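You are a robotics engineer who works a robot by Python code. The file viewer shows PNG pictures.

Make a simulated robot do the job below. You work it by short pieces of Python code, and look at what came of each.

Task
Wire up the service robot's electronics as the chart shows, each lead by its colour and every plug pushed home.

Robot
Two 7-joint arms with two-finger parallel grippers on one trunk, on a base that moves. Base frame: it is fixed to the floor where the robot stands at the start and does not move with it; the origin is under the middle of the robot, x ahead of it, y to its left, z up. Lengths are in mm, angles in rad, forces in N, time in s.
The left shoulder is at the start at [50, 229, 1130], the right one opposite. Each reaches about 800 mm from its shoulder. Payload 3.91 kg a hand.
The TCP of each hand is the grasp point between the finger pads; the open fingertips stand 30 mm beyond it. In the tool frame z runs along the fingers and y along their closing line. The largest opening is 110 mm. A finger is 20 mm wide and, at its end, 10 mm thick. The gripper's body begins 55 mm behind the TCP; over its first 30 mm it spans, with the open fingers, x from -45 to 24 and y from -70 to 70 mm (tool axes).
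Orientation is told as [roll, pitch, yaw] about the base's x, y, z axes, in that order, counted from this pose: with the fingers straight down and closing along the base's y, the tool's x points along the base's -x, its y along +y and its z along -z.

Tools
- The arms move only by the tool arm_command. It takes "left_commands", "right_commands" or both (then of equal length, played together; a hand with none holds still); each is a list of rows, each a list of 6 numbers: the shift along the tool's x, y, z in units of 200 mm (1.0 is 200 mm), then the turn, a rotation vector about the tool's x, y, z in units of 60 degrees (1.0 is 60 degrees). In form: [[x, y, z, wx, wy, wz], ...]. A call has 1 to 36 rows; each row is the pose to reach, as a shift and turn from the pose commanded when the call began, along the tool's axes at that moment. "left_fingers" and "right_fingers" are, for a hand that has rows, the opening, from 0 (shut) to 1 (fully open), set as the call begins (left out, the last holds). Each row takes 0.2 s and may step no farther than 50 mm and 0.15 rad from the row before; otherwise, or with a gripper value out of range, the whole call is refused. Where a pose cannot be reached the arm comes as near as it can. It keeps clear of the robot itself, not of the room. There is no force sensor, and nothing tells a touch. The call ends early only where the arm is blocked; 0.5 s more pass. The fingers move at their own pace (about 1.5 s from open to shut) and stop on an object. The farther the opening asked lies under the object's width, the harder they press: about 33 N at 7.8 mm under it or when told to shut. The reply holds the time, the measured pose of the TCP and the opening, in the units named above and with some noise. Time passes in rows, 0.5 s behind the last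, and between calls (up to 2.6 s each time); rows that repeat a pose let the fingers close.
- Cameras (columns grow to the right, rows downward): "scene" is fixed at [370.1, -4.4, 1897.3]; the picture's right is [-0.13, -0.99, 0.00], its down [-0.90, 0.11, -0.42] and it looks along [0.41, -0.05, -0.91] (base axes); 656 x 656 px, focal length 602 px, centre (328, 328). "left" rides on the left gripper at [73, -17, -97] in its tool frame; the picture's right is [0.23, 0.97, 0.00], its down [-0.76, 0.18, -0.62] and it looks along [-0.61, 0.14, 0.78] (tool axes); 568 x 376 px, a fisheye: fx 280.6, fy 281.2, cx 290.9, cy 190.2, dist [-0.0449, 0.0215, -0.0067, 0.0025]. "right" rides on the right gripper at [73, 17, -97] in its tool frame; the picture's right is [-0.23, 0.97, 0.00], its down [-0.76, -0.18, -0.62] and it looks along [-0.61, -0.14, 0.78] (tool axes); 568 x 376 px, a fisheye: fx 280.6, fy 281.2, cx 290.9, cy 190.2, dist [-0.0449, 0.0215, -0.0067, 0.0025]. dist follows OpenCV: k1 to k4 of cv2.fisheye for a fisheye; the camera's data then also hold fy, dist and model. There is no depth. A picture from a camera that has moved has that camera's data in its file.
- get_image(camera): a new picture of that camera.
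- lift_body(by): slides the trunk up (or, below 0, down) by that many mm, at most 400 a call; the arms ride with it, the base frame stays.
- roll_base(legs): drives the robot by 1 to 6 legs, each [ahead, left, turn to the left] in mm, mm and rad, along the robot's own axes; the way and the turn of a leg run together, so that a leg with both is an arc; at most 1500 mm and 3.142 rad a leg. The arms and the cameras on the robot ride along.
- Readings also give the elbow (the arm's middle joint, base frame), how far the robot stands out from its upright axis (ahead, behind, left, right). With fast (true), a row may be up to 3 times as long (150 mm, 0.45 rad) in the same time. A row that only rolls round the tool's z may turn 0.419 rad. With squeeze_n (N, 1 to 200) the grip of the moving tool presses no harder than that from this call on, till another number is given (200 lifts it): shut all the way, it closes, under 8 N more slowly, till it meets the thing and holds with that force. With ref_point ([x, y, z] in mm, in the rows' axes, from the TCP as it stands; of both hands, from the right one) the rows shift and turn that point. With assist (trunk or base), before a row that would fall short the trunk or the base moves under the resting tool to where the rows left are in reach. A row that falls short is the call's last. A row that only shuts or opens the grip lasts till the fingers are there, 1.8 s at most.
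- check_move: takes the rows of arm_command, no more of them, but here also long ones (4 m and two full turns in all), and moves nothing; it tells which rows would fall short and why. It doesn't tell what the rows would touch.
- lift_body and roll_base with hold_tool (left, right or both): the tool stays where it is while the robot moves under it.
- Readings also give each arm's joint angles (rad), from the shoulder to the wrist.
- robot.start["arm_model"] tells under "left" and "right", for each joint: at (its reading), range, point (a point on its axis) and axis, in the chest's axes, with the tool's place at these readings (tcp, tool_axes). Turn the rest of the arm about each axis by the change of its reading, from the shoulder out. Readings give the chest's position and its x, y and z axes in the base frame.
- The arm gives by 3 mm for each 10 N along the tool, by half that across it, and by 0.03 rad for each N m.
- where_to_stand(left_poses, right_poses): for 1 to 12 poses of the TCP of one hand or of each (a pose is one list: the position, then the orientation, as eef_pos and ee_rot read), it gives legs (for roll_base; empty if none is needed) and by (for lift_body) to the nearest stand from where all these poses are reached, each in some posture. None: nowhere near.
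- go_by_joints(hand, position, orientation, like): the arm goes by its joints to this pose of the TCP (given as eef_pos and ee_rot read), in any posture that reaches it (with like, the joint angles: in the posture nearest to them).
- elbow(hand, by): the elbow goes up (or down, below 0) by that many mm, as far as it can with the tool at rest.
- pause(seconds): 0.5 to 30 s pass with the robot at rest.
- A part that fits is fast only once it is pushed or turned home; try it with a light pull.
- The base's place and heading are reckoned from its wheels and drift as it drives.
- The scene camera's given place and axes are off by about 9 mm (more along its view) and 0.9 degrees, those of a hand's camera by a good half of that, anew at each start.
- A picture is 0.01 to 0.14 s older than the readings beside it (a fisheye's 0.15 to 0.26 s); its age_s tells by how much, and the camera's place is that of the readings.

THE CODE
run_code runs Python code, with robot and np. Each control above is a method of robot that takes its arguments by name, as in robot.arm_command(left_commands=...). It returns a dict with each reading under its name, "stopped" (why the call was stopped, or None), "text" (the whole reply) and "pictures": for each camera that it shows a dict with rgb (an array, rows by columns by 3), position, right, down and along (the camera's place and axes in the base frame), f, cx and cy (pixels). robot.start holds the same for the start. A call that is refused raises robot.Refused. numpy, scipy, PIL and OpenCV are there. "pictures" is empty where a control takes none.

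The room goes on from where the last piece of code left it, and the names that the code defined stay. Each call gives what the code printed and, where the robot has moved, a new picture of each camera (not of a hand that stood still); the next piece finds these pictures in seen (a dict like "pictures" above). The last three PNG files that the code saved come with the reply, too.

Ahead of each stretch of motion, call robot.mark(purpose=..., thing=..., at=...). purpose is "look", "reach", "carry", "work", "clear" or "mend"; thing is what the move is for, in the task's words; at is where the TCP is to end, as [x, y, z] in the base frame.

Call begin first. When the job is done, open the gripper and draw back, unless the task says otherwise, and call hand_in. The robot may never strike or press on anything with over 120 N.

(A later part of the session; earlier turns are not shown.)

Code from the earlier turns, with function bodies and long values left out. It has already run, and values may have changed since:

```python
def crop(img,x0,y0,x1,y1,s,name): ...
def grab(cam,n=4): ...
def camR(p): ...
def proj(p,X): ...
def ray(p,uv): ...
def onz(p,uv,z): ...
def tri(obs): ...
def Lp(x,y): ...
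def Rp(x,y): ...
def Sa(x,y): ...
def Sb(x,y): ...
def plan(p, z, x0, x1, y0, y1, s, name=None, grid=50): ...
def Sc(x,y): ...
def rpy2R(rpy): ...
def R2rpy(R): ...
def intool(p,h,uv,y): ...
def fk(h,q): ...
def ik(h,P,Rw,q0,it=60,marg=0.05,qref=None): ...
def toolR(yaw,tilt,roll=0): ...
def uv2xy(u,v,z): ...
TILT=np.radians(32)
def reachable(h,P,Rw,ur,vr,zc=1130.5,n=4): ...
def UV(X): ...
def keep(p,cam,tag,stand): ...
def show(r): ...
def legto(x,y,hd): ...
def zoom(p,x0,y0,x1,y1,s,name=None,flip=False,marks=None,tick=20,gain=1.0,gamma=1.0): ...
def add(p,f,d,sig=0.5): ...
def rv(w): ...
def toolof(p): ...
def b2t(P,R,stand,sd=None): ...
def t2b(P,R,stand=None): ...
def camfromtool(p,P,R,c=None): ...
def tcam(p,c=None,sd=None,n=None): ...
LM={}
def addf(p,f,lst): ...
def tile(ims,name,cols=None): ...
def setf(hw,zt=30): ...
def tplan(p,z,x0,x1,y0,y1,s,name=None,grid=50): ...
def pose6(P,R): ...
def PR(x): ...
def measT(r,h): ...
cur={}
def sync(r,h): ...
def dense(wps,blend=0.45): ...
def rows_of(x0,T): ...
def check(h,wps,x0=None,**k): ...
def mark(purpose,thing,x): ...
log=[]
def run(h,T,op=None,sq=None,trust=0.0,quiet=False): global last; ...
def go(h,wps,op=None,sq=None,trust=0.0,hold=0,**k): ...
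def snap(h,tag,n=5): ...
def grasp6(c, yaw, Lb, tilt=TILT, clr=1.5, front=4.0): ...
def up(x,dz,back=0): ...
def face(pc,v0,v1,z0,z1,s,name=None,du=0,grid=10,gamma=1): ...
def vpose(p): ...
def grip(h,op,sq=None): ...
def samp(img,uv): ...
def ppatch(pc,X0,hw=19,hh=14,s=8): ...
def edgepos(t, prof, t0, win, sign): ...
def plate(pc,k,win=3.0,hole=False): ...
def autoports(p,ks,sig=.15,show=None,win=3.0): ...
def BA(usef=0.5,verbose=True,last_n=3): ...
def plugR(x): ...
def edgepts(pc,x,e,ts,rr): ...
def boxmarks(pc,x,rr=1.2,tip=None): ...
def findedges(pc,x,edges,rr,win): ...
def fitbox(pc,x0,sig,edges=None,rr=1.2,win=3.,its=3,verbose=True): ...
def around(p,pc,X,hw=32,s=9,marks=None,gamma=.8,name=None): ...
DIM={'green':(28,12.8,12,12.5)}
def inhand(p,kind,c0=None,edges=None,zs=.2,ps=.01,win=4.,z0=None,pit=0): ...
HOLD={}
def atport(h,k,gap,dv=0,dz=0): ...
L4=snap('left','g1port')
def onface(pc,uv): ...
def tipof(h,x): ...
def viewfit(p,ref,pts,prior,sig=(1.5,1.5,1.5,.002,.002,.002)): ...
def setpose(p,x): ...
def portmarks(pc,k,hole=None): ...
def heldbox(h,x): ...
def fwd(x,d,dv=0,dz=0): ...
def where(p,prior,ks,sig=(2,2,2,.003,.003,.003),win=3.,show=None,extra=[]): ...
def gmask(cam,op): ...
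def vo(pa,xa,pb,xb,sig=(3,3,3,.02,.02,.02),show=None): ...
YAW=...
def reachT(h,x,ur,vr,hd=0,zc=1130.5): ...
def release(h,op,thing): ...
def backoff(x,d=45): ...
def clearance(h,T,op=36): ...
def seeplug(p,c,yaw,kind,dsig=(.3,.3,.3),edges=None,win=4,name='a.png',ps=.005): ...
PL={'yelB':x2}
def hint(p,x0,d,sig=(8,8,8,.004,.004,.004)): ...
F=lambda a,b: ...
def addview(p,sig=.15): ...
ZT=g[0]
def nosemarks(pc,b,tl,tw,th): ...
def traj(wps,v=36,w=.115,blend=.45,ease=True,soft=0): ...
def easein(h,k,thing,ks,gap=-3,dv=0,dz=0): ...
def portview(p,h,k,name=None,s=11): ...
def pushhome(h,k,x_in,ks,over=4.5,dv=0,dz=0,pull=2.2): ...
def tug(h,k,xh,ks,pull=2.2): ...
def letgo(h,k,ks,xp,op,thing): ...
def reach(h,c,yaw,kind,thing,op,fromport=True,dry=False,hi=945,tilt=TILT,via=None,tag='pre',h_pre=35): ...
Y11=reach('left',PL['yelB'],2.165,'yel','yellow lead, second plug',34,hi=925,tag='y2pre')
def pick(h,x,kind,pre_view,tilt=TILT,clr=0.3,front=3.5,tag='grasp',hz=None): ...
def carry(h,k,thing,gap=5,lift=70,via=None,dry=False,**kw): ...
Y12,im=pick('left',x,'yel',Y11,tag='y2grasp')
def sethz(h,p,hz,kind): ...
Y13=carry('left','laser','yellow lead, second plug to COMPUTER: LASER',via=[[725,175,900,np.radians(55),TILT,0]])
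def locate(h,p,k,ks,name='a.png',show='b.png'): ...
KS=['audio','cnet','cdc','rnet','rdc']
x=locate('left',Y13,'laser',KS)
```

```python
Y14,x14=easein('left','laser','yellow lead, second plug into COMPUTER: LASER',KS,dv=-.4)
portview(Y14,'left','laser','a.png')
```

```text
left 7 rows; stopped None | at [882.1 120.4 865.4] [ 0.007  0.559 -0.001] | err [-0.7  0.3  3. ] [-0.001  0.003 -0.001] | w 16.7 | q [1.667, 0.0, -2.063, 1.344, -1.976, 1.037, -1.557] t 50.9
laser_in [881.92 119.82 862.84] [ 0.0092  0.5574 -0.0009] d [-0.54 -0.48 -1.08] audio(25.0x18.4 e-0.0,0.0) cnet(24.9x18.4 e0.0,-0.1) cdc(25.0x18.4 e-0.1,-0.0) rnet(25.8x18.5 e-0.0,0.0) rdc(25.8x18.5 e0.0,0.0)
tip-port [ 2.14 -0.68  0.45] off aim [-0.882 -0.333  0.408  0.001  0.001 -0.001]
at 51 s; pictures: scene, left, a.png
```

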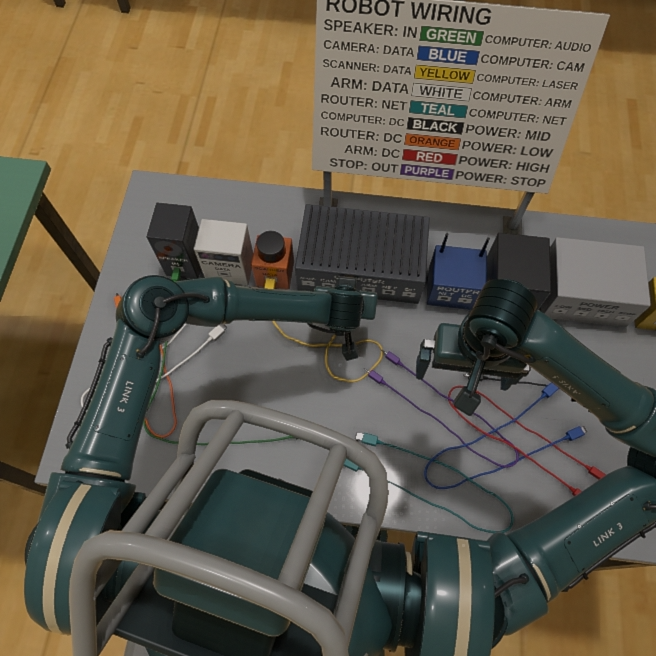

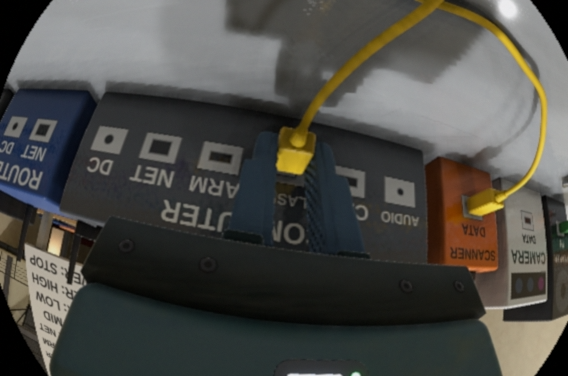

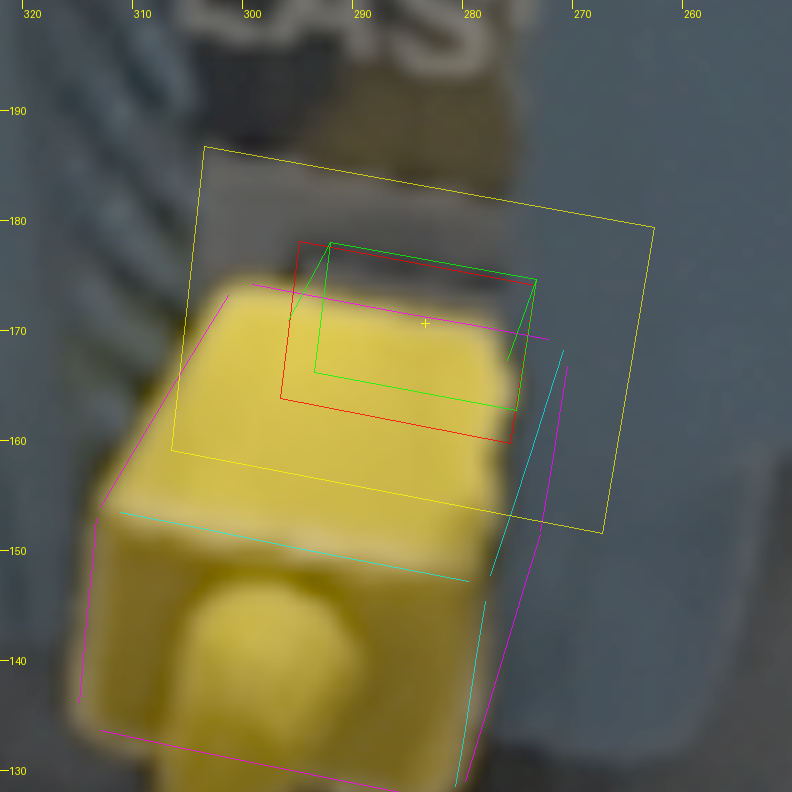

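```python
def finish(h,k,x_in,ks,thing,op,dv=0,dz=0,over=4.0,pull=1.3,mindepth=1.8):
    p1,xh=pushhome(h,k,x_in,ks,over,dv,dz); tp=DIM[HOLD[h]['kind']][3]
    d=(tipof(h,xh)-LM['P_'+k])[0]
    if d<tp-mindepth: print('NOT HOME'); portview(p1,h,k,'a.png'); return False
    p2,xp=tug(h,k,xh,ks,pull)
    if (tipof(h,xp)-tipof(h,xh))[0]<-.5: print('CAME LOOSE'); portview(p2,h,k,'a.png'); return False
    im0=portview(p2,h,k,s=10)
    p3,im=letgo(h,k,ks,xp,op,thing); tile([im0,im],'a.png'); return True
ok=finish('left','laser',x14,KS,'yellow lead, second plug',30,dv=-.2,dz=.2)
S=grab('scene',4); tplan(dict(S,cam='scene'),ZT+6,560,950,-50,500,2.5,'b.png',50)
```

```text
left 6 rows; stopped None | at [891.  120.9 864.7] [0.007 0.55  0.002] | err [-4.8  0.9  2.1] [-0.001 -0.006  0.002] | w 16.7 | q [1.655, -0.012, -2.056, 1.286, -1.948, 1.03, -1.609] t 52.3
laser_home [890.45 119.58 862.97] [0.0104 0.5564 0.0022] d [-1.35 -0.64  0.54] audio(25.0x18.3 e-0.0,0.0) cnet(24.9x18.3 e0.0,-0.0) cdc(25.0x18.3 e-0.1,-0.0) rnet(25.8x18.4 e0.1,0.0) rdc(25.3x18.5 e-0.0,0.0)
HOME tip-port [10.65 -0.79  0.54] held back [ 5.35   0.474 -0.339 -0.002  0.    -0.002]
left 4 rows; stopped None | at [890.8 121.2 864.4] [0.001 0.559 0.002] | err [1.7 1.2 1.8] [-0.007  0.003  0.002] | w 16.7 | q [1.66, -0.005, -2.059, 1.304, -1.965, 1.026, -1.595] t 53.1
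laser_pull [891.37 119.77 862.94] [0.0043 0.5566 0.0026] d [ 0.91  0.19 -0.02] audio(25.0x18.4 e-0.0,0.0) cnet(25.0x18.4 e0.1,-0.0) cdc(25.0x18.4 e-0.1,-0.0) rnet(25.8x18.5 e0.0,0.0) rdc(25.4x18.5 e-0.0,0.0)
PULL tip-port [11.57 -0.84  0.52] moved [ 0.92 -0.05 -0.02] cmd-actual [-2.214  0.228 -0.316  0.004 -0.    -0.003]
left 1 rows; stopped None | at [887.9 122.  864.2] [-0.001  0.549 -0.001] | err [-1.2  2.   1.6] [-0.009 -0.007 -0.001] | w 30.1 | q [1.66, -0.003, -2.058, 1.311, -1.957, 1.03, -1.597] t 53.7
laser_free [887.72 119.39 862.56] [0.0031 0.5562 0.0009] d [-1.43 -0.61 -0.06] audio(25.0x18.4 e-0.0,0.0) cnet(24.9x18.3 e0.1,-0.0) cdc(25.0x18.3 e-0.1,-0.0) rnet(25.8x18.4 e0.0,-0.0) rdc(25.7x18.4 e0.0,0.0)
sprang [-3.647 -0.385 -0.379 -0.001 -0.    -0.002]
at 54 s; pictures: scene, left, a.png, b.png
```

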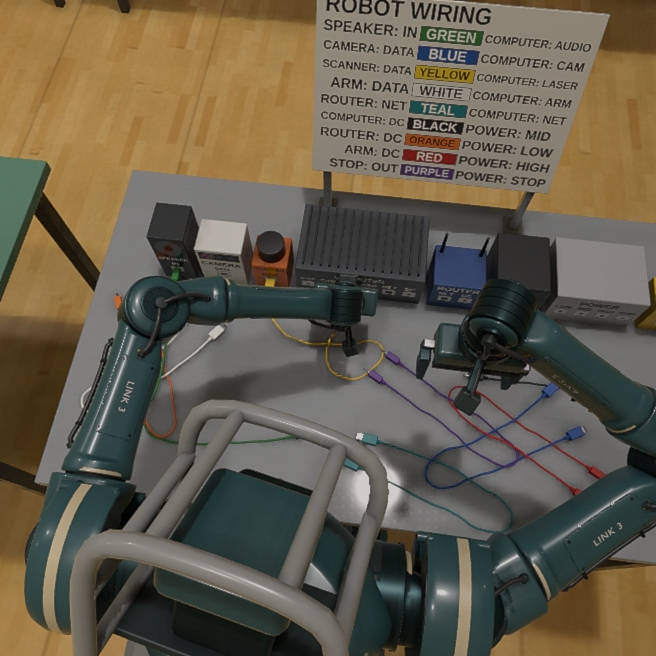

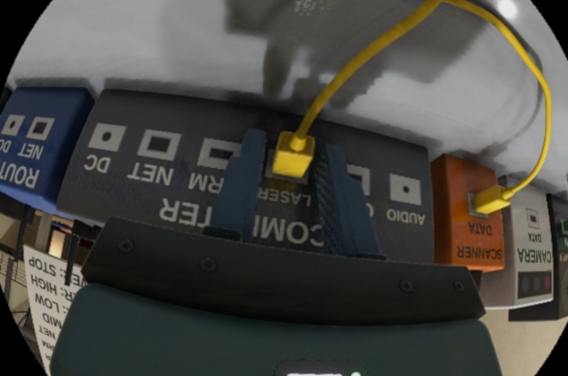

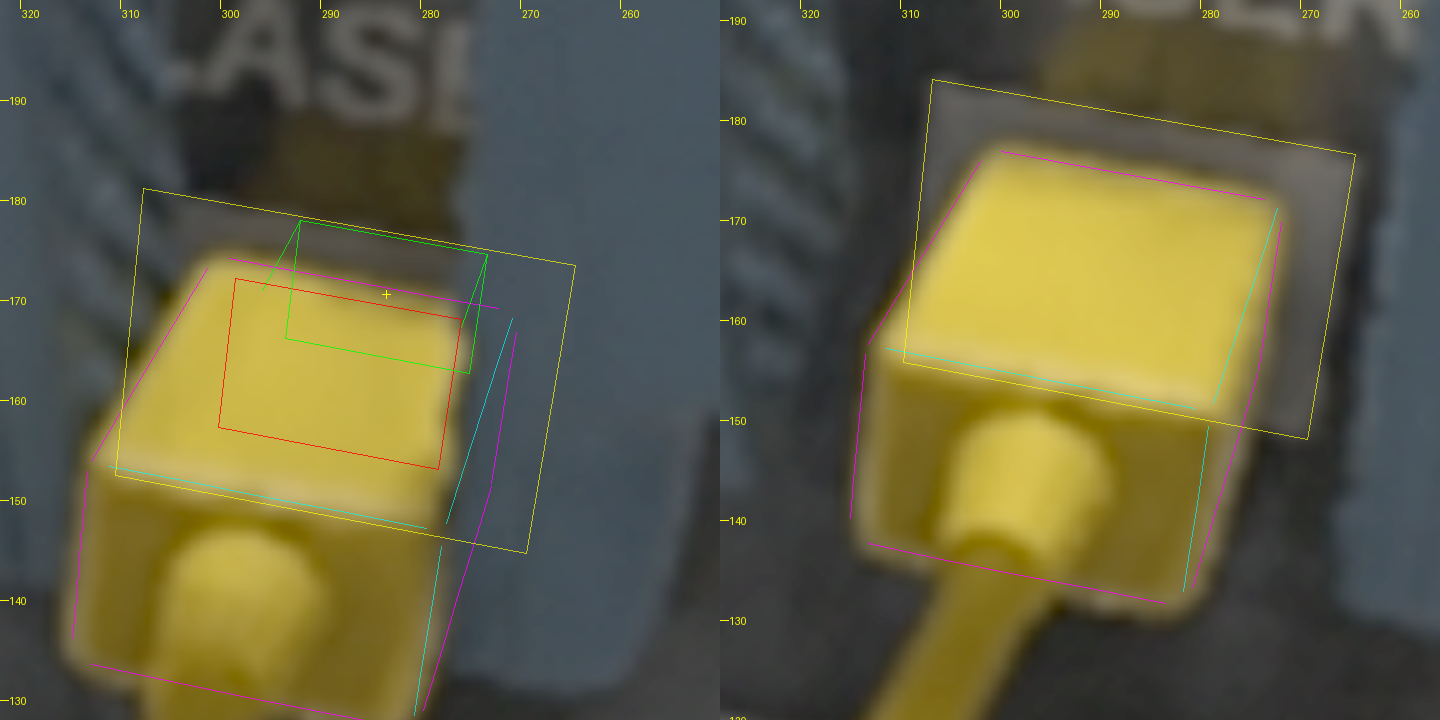

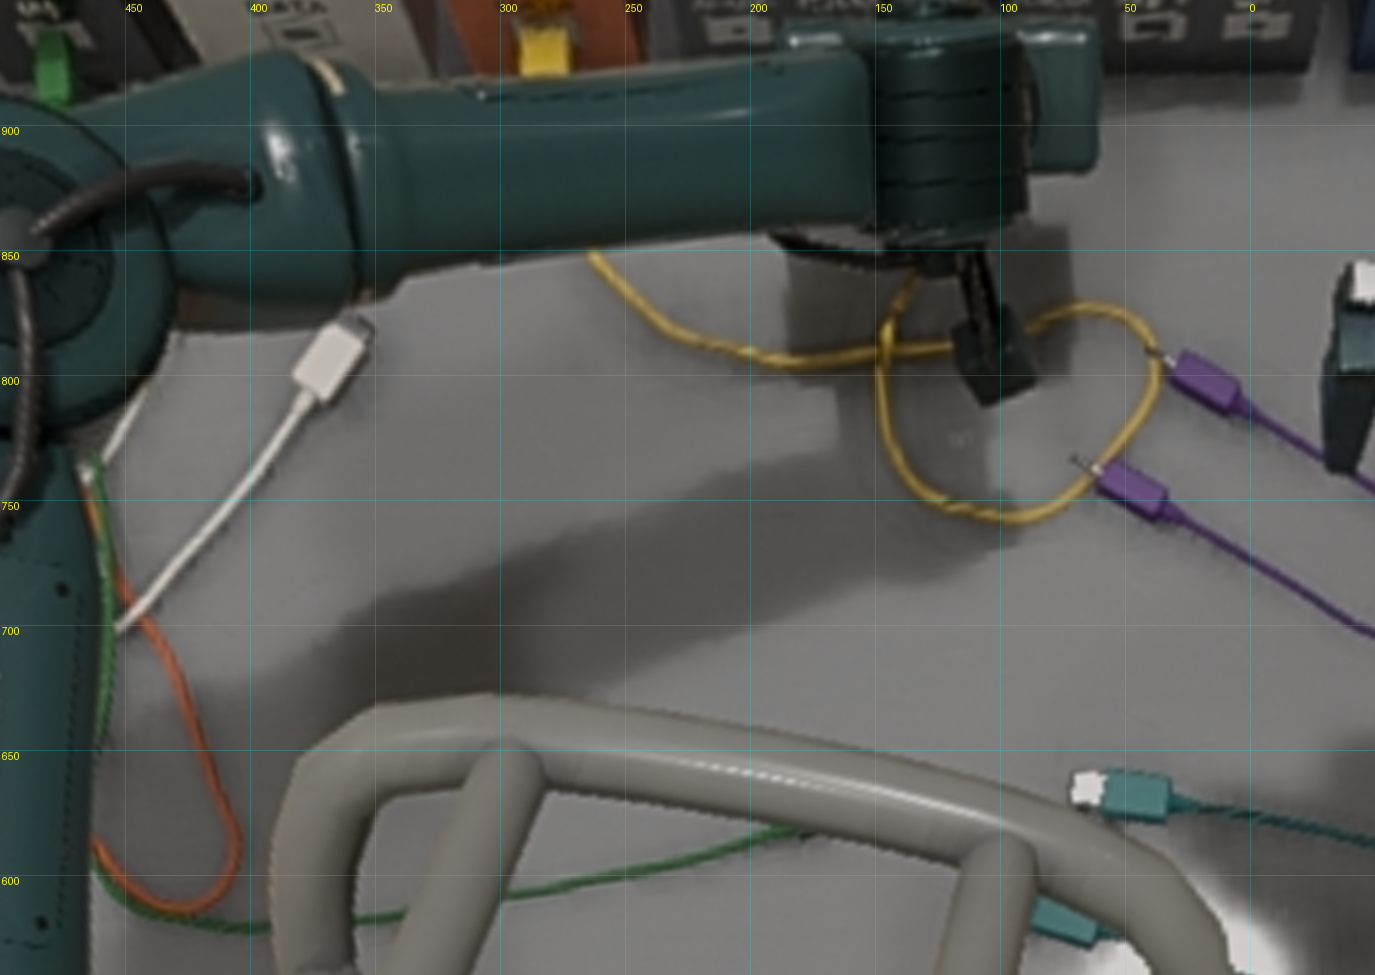

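```python
addview(Y13)
reach('left',(624.5,170.4),-1.1,'green','',30,dry=True,hi=925)
G2=reach('left',(624.5,170.4),-1.1,'green','green lead, second plug',30,hi=925,tag='g2pre')
x,im=seeplug(G2,(624.5,170.4),-1.1,'green',(.1,.1,.1),win=5); im.save('a.png')
```

```text
17 rows: every row is in reach
to faces [ 17  36  62  89 112 135 158 181 204 226 249 263 237 237 237 237 237] | body over table 86 | tips [44 64 82 91 93 94 94 94 92 91 85 67 48 38 37 37 36]
left 17 rows; stopped None | at [615.6 192.7 866.9] [-1.102  0.558 -0.003] | err [1.3 2.3 1.4] [-0.002 -0.001 -0.003] | w 30.1 | q [1.717, 0.564, -2.155, 2.442, -2.44, 0.827, -2.018] t 57.4
box [626.03 166.91 804.39] [-1.215  0.001  0.   ] [28.02 12.85 12.02] | res ft:-0.0 ft:-0.1 rt:0.0 rt:0.2 rb:-0.1 rb:0.2 lt:0.3 lt:-0.1 Rt:0.8 Rt:-2.2 Rb:0.0 Rb:0.0 rl:0.0 rl:0.0 rR:-0.9 rR:-1.3 fR:-0.0 fR:-0.0
at 57 s; pictures: scene, left, a.png
```

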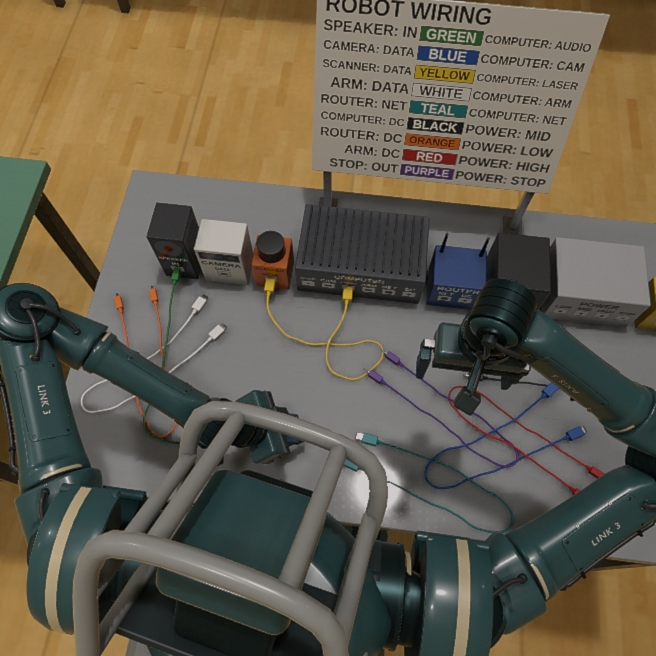

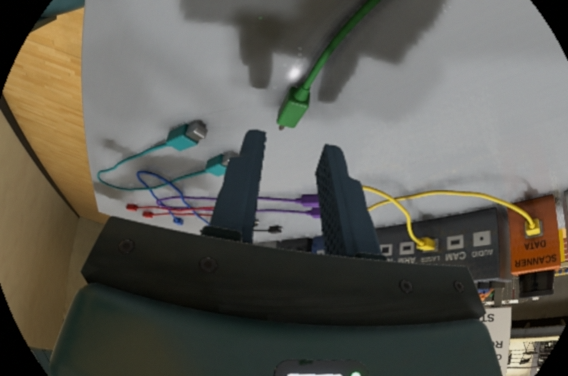

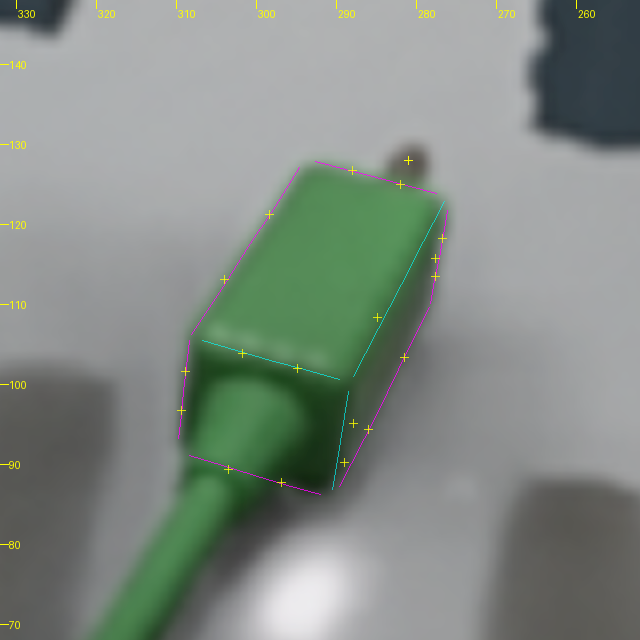

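```python
Gc=grasp6(x[:2],x[3],28); check('left',[Gc])
G3,im=pick('left',x,'green',G2,tag='g2grasp'); im.save('a.png')
```

```text
3 rows: every row is in reach
left 5 rows; stopped None | at [622.5 180.2 830.1] [-1.217  0.56   0.   ] | err [1.3 0.2 0.8] [-0.001  0.001  0.   ] | w 30.1 | q [1.597, 0.541, -2.168, 2.323, -2.473, 0.742, -2.187] t 58.4
left 1 rows; stopped None | at [620.1 180.7 829.8] [-1.217  0.56   0.   ] | err [-1.1  0.8  0.5] [-0.001  0.001  0.   ] | w 12.0 | q [1.597, 0.541, -2.168, 2.325, -2.477, 0.744, -2.185] t 59.2
z readings over table [31.9 31.6 31.4] aim 31.0
box [624.85 169.34 804.25] [-1.215 -0.001  0.   ] [28.01 13.64 12.  ] | res ft:-0.1 ft:0.0 rt:-0.1 rt:-0.1 lt:-1.3 lt:-0.0 rl:0.6 rl:0.4 rR:-0.4 rR:-1.1
in tool [ 3.73 -0.26 27.09] axis [-0.848 -0.     0.53 ] pitch to tool 32.03
height used 30.97
at 59 s; pictures: scene, left, a.png
```

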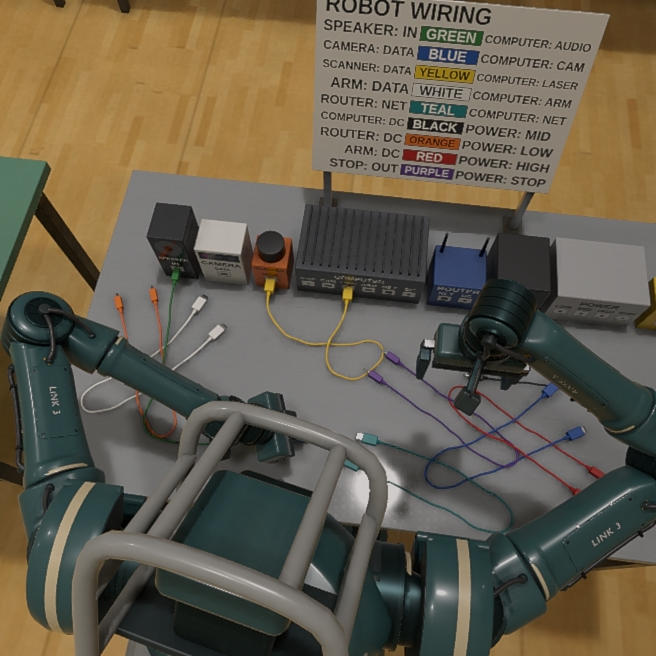

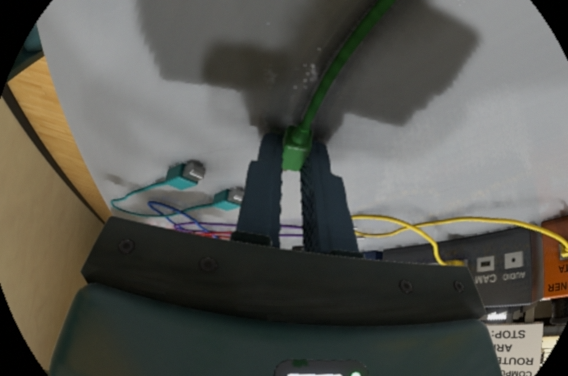

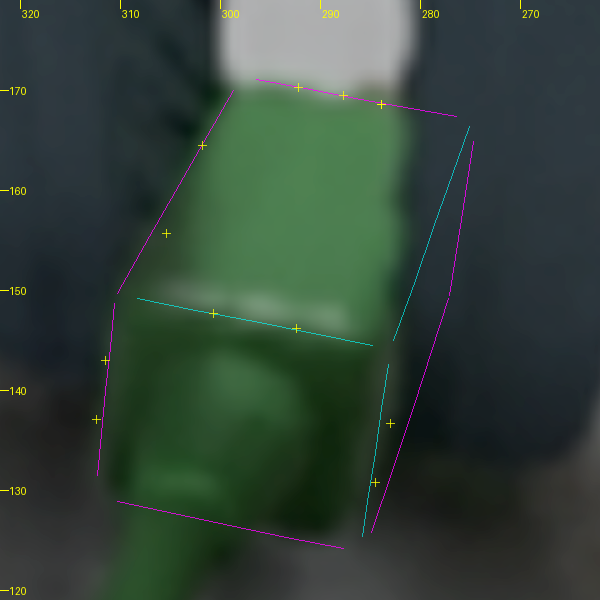

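```python
sethz('left',G3,31.6,'green')
G4=carry('left','audio','green lead, second plug to COMPUTER: AUDIO',lift=80)
KS=['cam*','carm','cnet','cdc']
x=locate('left',G4,'audio',KS)
zoom(G4,0,0,568,290,2.7,'c.png',True)
tile([zoom(p,270,115,320,185,12,None,True,tick=10,gamma=.6) for p in(L4,G4)],'d.png')
```

```text
box [625.46 168.21 804.26] [-1.215  0.002  0.   ] [28.04 13.76 12.  ] | res ft:-0.1 ft:-0.0 rt:-0.1 rt:0.0 lt:-1.3 lt:-0.0 rl:0.7 rl:0.4 rR:-0.5 rR:-1.1
in tool [ 2.98 -0.09 28.29] axis [-0.849 -0.     0.528] pitch to tool 31.88
left 19 rows; stopped None | at [877.4 202.7 864.2] [0.014 0.556 0.003] | err [0.4 1.6 1.6] [ 0.006 -0.     0.003] | w 12.0 | q [1.58, 0.291, -1.927, 1.567, -2.157, 1.127, -1.614] t 63.1
audio_port [877.28 200.4  861.37] [0.0135 0.5558 0.0024] d [ 0.61 -1.79 -1.33] cam(13.5x6.0 e-0.0,-0.0) carm(25.1x18.4 e0.0,0.0) cnet(25.2x18.4 e-0.0,-0.0) cdc(25.4x18.4 e0.0,0.0)
audio_port [877.28 200.39 861.37] [0.0135 0.5558 0.0024] d [ 0.   -0.01 -0.  ] cam(13.5x6.0 e0.0,-0.0) carm(25.1x18.4 e0.0,0.0) cnet(25.2x18.4 e-0.0,-0.0) cdc(25.4x18.4 e0.0,0.0)
tip-port [-4.73 -0.42 -1.25]
at 63 s; pictures: scene, left, a.png, c.png, d.png
```

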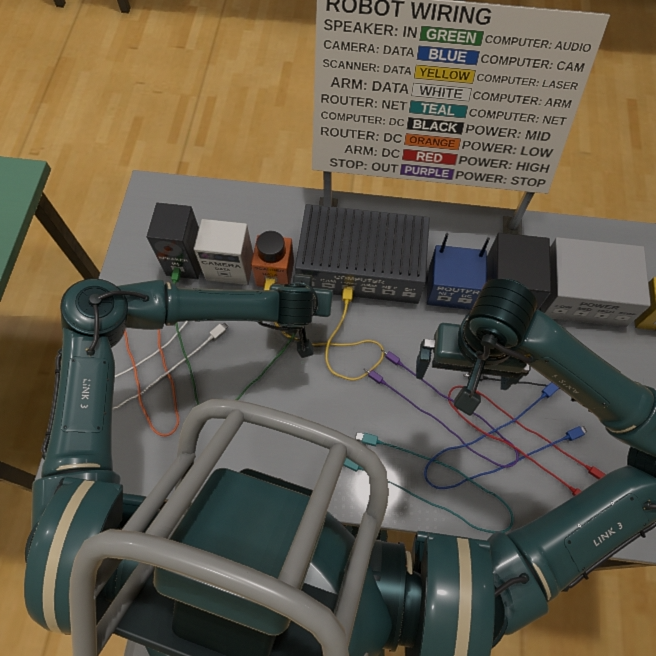

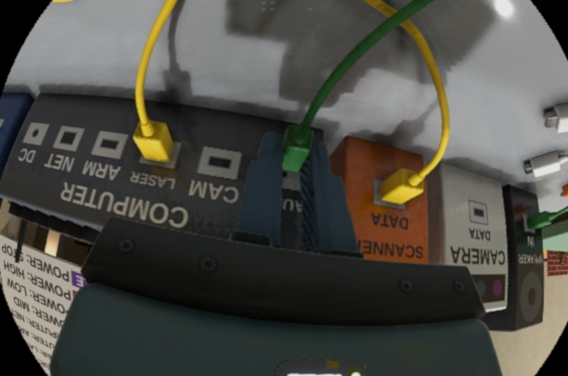

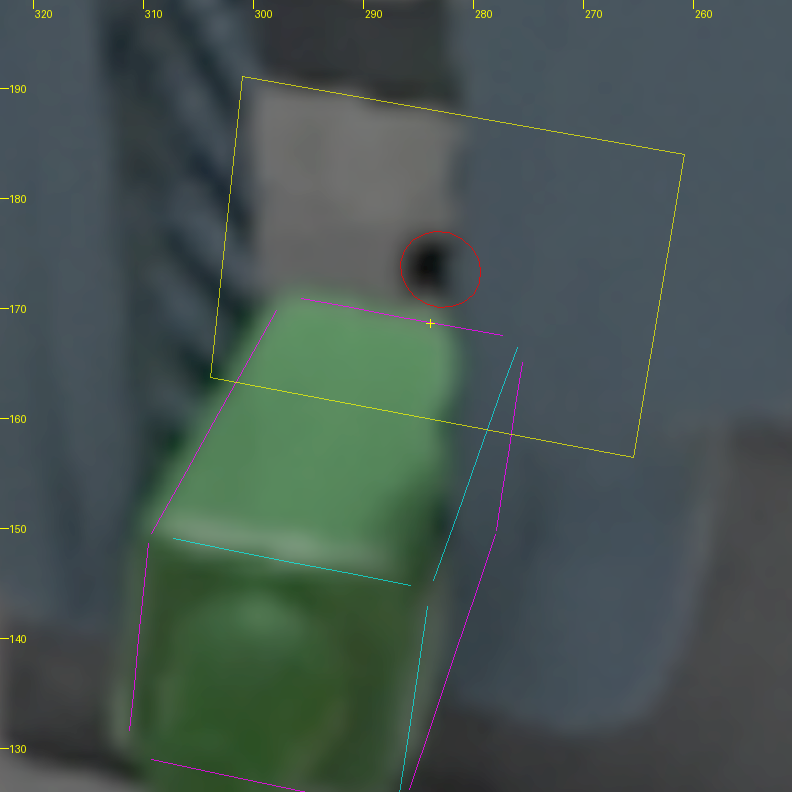

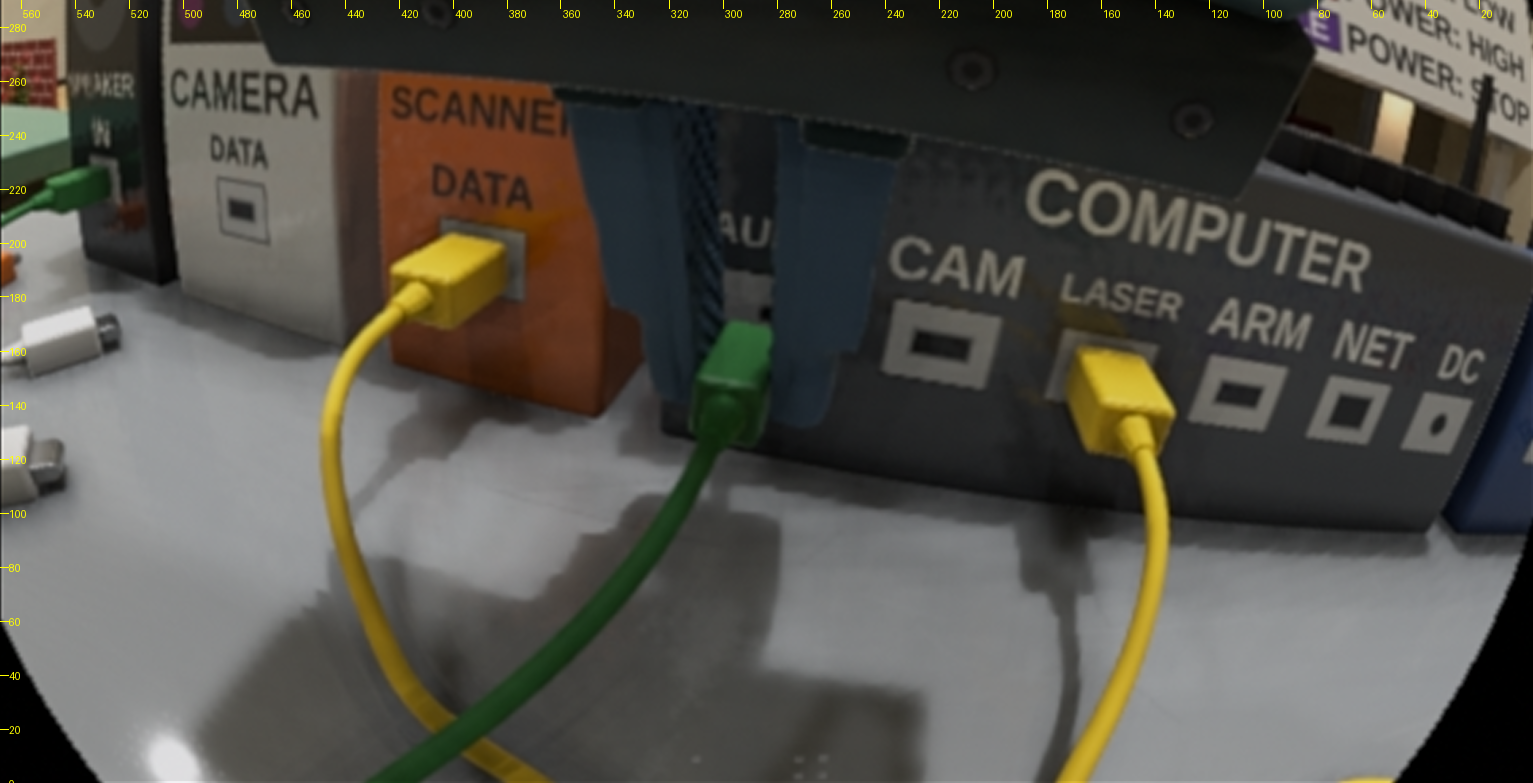

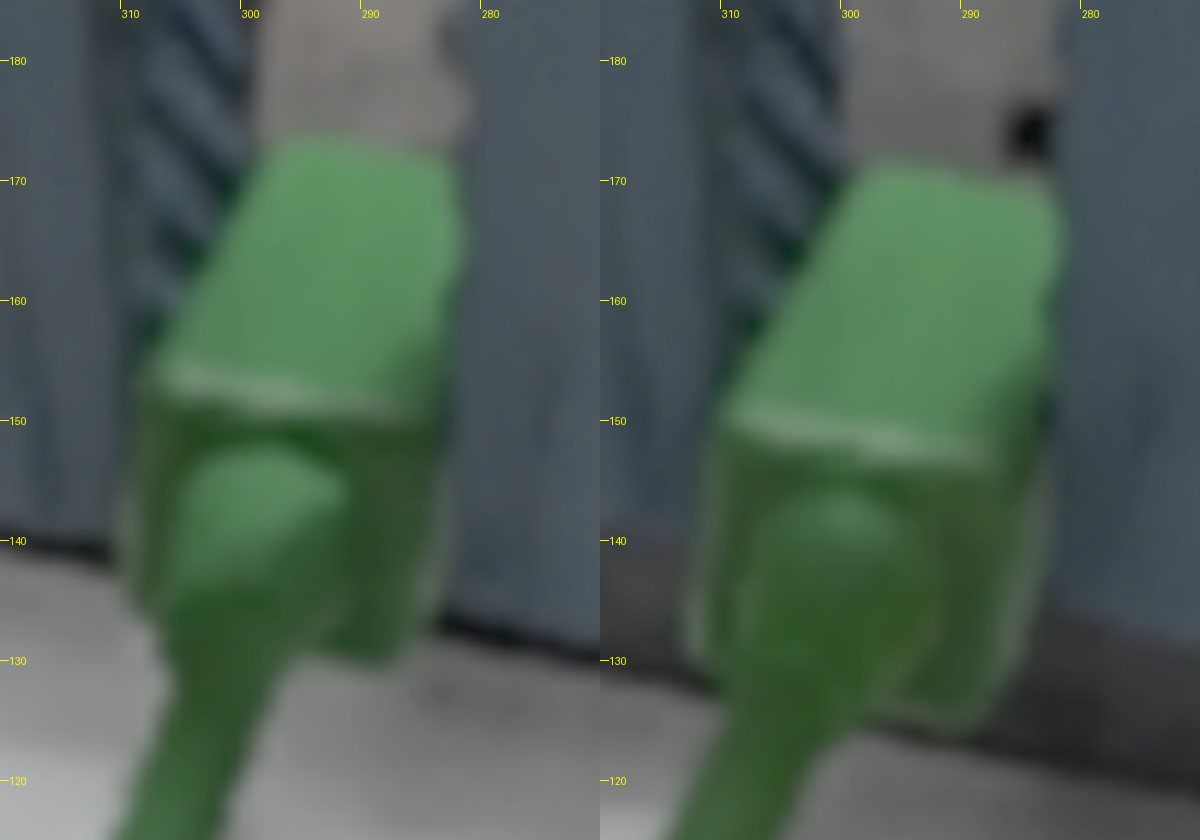

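```python
HOLD['left']['c'][1]=0.35
KS=['cam*','ccam','carm','cnet']
G5,x5=easein('left','audio','green lead, second plug into COMPUTER: AUDIO',KS,dz=.2)
portview(G5,'left','audio','a.png')
```

```text
left 6 rows; stopped None | at [884.8 202.1 863.7] [0.007 0.554 0.003] | err [-0.2  1.4  0.9] [-0.001 -0.002  0.003] | w 12.0 | q [1.58, 0.286, -1.923, 1.536, -2.14, 1.114, -1.649] t 64.4
audio_in [884.23 200.8  862.74] [0.005  0.5549 0.0035] d [-0.68 -0.6  -0.51] cam(13.5x6.0 e-0.0,0.0) ccam(25.1x18.4 e0.0,-0.1) carm(25.1x18.4 e-0.0,0.0) cnet(25.2x18.4 e-0.0,-0.0)
tip-port [2.2  0.11 0.08] off aim [-0.762  0.121 -0.064 -0.003 -0.001  0.003]
at 64 s; pictures: scene, left, a.png
```

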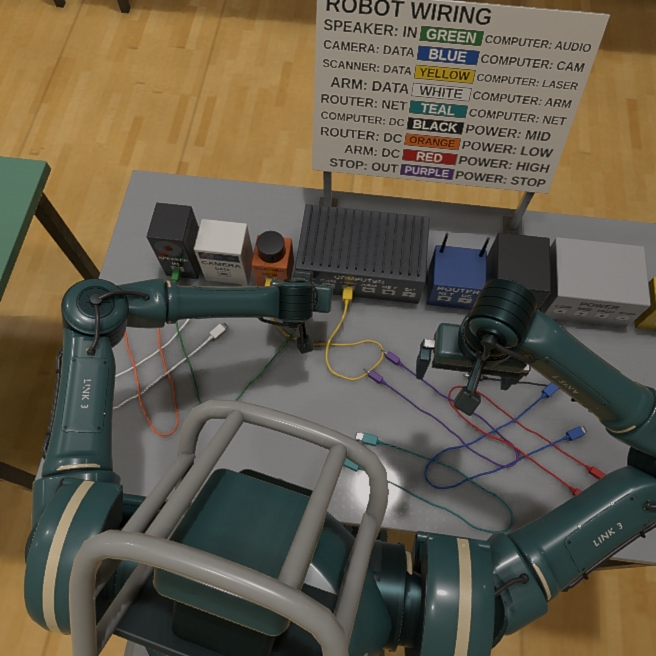

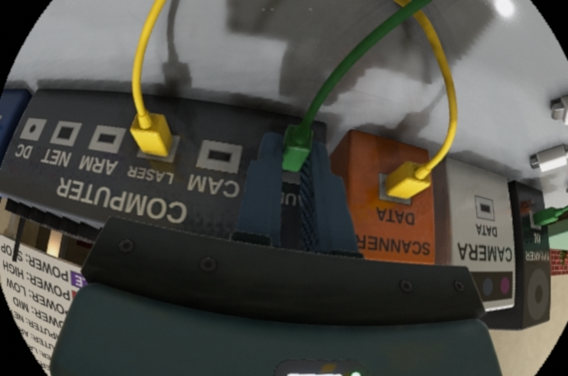

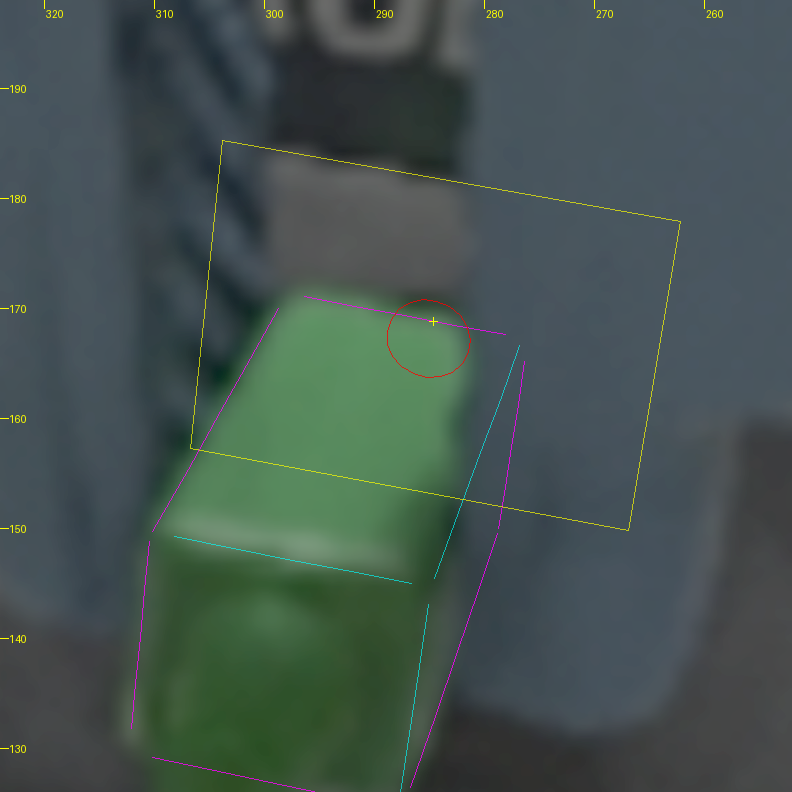

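```python
ok=finish('left','audio',x5,KS,'green lead, second plug',26,pull=.8)
addview(G4)
S=grab('scene',4); zoom(S,60,260,656,560,2.5,'b.png')
```

```text
left 6 rows; stopped None | at [893.4 201.8 863.8] [ 0.006  0.547 -0.002] | err [-5.1  1.   1. ] [-0.002 -0.009 -0.002] | w 12.0 | q [1.574, 0.278, -1.916, 1.489, -2.119, 1.093, -1.686] t 65.7
audio_home [892.96 200.96 862.77] [ 0.0052  0.5561 -0.0035] d [-1.53  0.21 -0.03] cam(13.4x6.0 e-0.0,0.0) ccam(25.2x18.3 e0.0,-0.1) carm(25.1x18.3 e-0.0,0.1) cnet(25.2x18.3 e-0.0,0.0)
HOME tip-port [10.97  0.11  0.16] held back [ 5.527 -0.176  0.029  0.003  0.     0.003]
left 4 rows; stopped None | at [893.1 202.  863.4] [ 0.003  0.561 -0.006] | err [0.9 1.3 0.6] [-0.006  0.005 -0.006] | w 12.0 | q [1.574, 0.284, -1.92, 1.506, -2.143, 1.091, -1.667] t 66.6
audio_pull [893.88 201.06 862.69] [ 0.0037  0.5563 -0.0052] d [ 0.92  0.1  -0.08] cam(13.4x6.0 e-0.0,0.0) ccam(25.2x18.4 e0.0,-0.1) carm(25.1x18.4 e0.0,0.0) cnet(25.2x18.5 e-0.0,-0.0)
PULL tip-port [11.89  0.1   0.08] moved [ 0.92 -0.   -0.08] cmd-actual [-1.715 -0.329  0.114  0.004  0.     0.005]
left 1 rows; stopped None | at [891.4 202.6 864.6] [ 0.003  0.561 -0.006] | err [-0.8  1.9  1.8] [-0.006  0.005 -0.006] | w 26.0 | q [1.576, 0.288, -1.92, 1.517, -2.145, 1.094, -1.662] t 67.4
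audio_free [891.71 201.83 863.79] [ 0.0034  0.5565 -0.0063] d [-0.46  1.09  0.99] cam(13.5x6.1 e-0.0,0.0) ccam(25.2x18.4 e0.0,-0.1) carm(25.1x18.5 e-0.0,0.1) cnet(25.3x18.5 e-0.0,0.0)
sprang [-2.173  0.765  1.104 -0.     0.    -0.001]
at 67 s; pictures: scene, left, a.png, b.png
```

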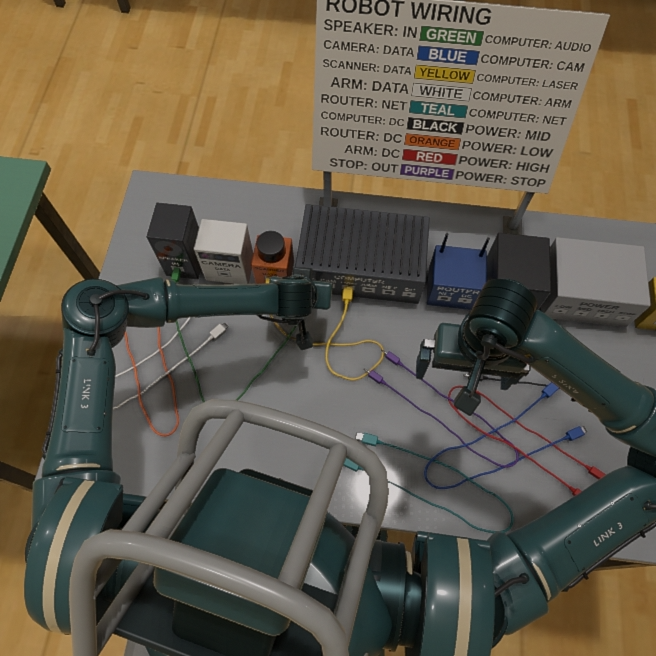

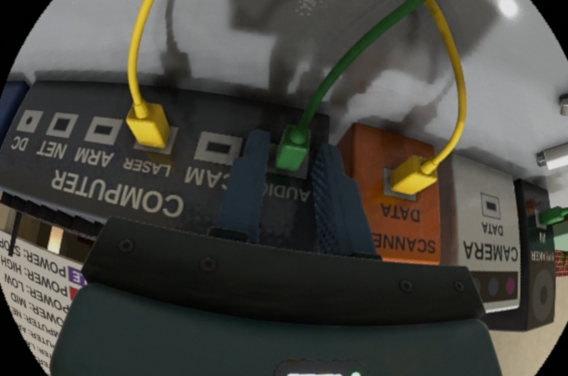

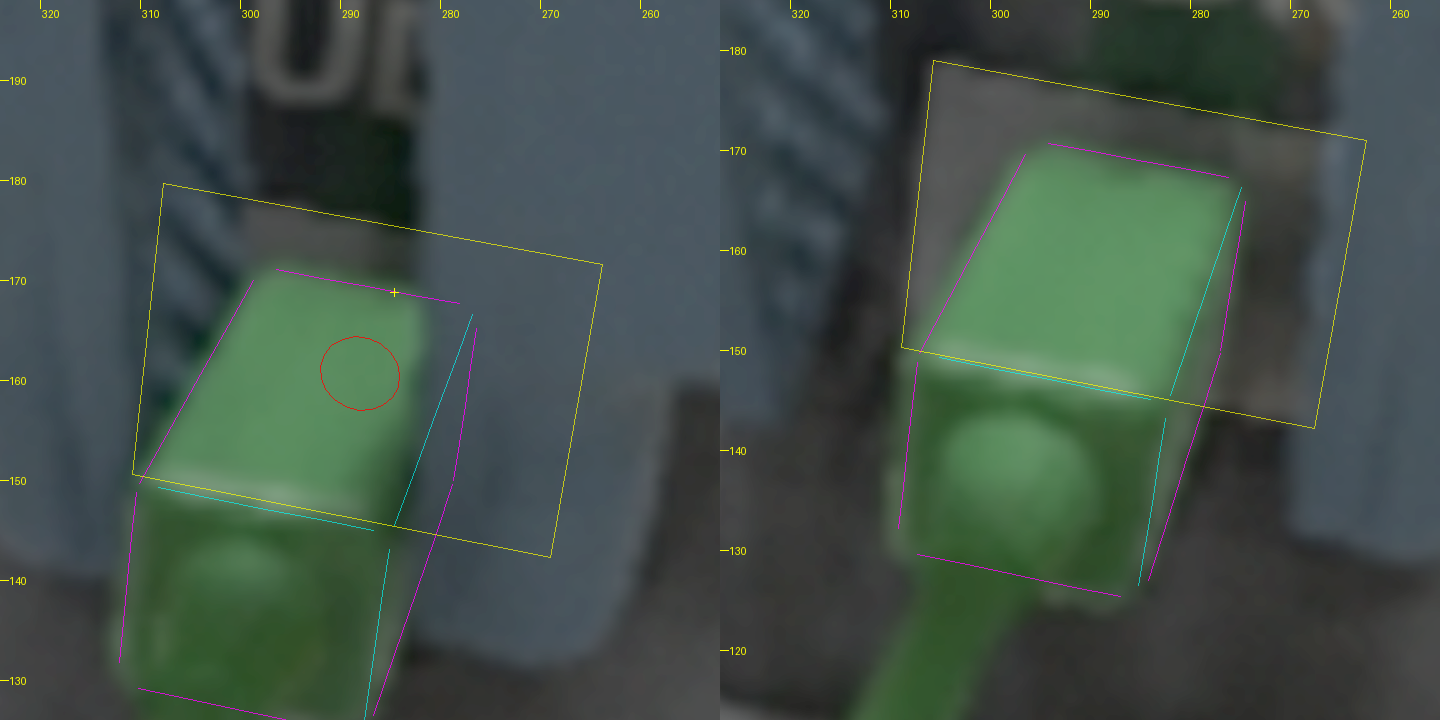

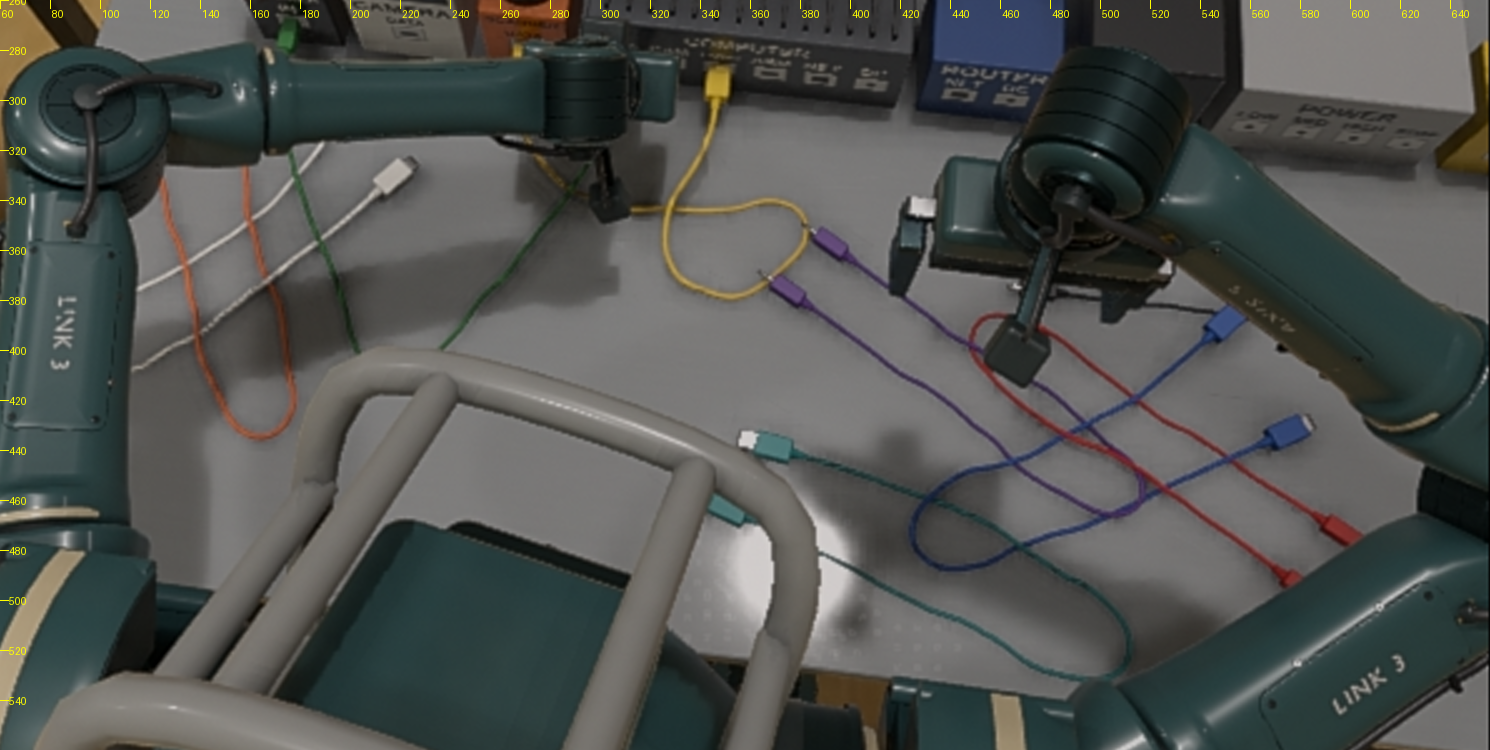

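```python
g=BA(); ZT=g[0]
def margin(h,x,ur,vr,hd=0,zc=1130.5):
    "best joint margin over the elbow circle, and wrist distance"
    P,R=PR(x); Rb=rv([0,0,hd]); Pc=Rb.T@(P-[ur,vr,zc]);Rc=Rb.T@R
    sh=np.array([50,229 if h=='left' else -229,0]); w=np.linalg.norm(Pc-190*Rc[:,2]-sh)
    if w>604: return '  .(%d)'%w
    for m in(.4,.3,.2,.12,.05):
        for q0 in([1.37,1.05,-1.65,1.8,-2.2,.98,-2.16],[1.65,.2,-2.05,1.5,-1.9,1.1,-1.4],[1.6,.4,-2,1.7,-1.4,1.7,.2]):
            q,e=ik(h,Pc,Rc,q0,marg=m)
            if e<2e-3: return '%.1f(%d)'%(m,w)
    return '  x(%d)'%w
jobs=[('right','redB'),('right','redA'),('left','blueA'),('left','blueB'),('right','purA'),('right','purB'),('left','tealA'),('left','tealB'),('left','blkA'),('left','blkB'),('left','orA'),('left','orB'),('left','whA'),('left','whB')]
for h,k in jobs: print('%-6s%-6s'%(h,k),[margin(h,grasp6(LM[k],np.radians(YAW[k]),28),315,v) for v in(-50,-80,-110,-140,-200)])
for h,k in[('right','high'),('right','out'),('left','cam'),('left','ccam'),('left','adata'),('left','mid'),('left','low')]:
    v=LM['P_'+k][1] if k!='out' else -505
    print('%-6s%-6s'%(h,k),[margin(h,[897,v,862,0.01,TILT,0],315,v_) for v_ in(-50,-80,-110,-140,-200)])
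```

```text
left scan_port 0.33 n [-2.051 -0.267 -2.455  0.002  0.    -0.002] []
left laser_port 0.02 n [-0.271 -1.062  0.738 -0.001 -0.     0.001] []
left audio_port 0.02 n [-0.083 -0.706 -0.271 -0.001  0.    -0.   ] []
left [ 2.7 -0.5 -0.8] [-0.0017 -0.006   0.0056] +- [0.3 0.2 0.4] [0.001  0.0017 0.0013]
right [ 3.   2.3 -5.5] [ 0.0048 -0.0126 -0.0008] +- [0.4 0.4 0.4] [0.0019 0.0023 0.0018]
[-3.289 -2.068  0.   ] g [798.371  837.081  921.9174  -0.0087  40.1398   2.3414] [0.484 0.405 1.442 0.003 0.073 0.363]
right redB   ['0.3(310)', '0.3(316)', '0.3(324)', '0.4(335)', '0.4(363)']
right redA   ['0.3(341)', '0.3(344)', '0.4(349)', '0.4(357)', '0.4(379)']
left  blueA  ['0.1(524)', '0.2(502)', '0.3(480)', '0.4(460)', '0.4(422)']
left  blueB  ['0.1(509)', '0.2(485)', '0.3(462)', '0.4(440)', '0.4(399)']
right purA   ['0.4(441)', '0.4(456)', '0.4(472)', '0.4(489)', '0.2(527)']
right purB   ['0.4(423)', '0.4(440)', '0.4(459)', '0.4(478)', '0.1(520)']
left  tealA  ['0.4(380)', '0.4(362)', '0.4(344)', '0.3(329)', '0.2(305)']
left  tealB  ['0.3(314)', '0.2(294)', '0.1(276)', '0.1(260)', '  x(238)']
left  blkA   ['  .(660)', '  .(641)', '  .(622)', '  .(605)', '0.2(572)']
left  blkB   ['  .(623)', '  x(603)', '0.1(583)', '0.1(564)', '0.3(529)']
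left  orA    ['0.3(528)', '0.1(549)', '  x(570)', '  x(592)', '  .(638)']
left  orB    ['0.4(510)', '0.4(527)', '0.2(546)', '0.1(565)', '  .(607)']
left  whA    ['  x(507)', '  x(524)', '  x(543)', '  x(563)', '  .(605)']
left  whB    ['  x(457)', '  x(474)', '  x(493)', '  x(513)', '  x(556)']
right high   ['0.4(455)', '0.4(449)', '0.4(446)', '0.4(444)', '0.4(447)']
right out    ['0.2(499)', '0.3(486)', '0.4(474)', '0.4(465)', '0.4(451)']
left  cam    ['0.4(484)', '0.2(496)', '0.1(510)', '  x(526)', '  x(560)']
left  ccam   ['0.4(444)', '0.4(444)', '0.4(446)', '0.4(450)', '0.4(463)']
left  adata  ['0.1(575)', '0.2(556)', '0.3(539)', '0.4(522)', '0.4(493)']
left  mid    ['  .(680)', '  .(658)', '  .(636)', '  .(615)', '0.1(575)']
left  low    ['  .(651)', '  .(629)', '  .(608)', '  x(588)', '0.2(551)']
at 67 s; pictures: none, as the robot has not moved
```

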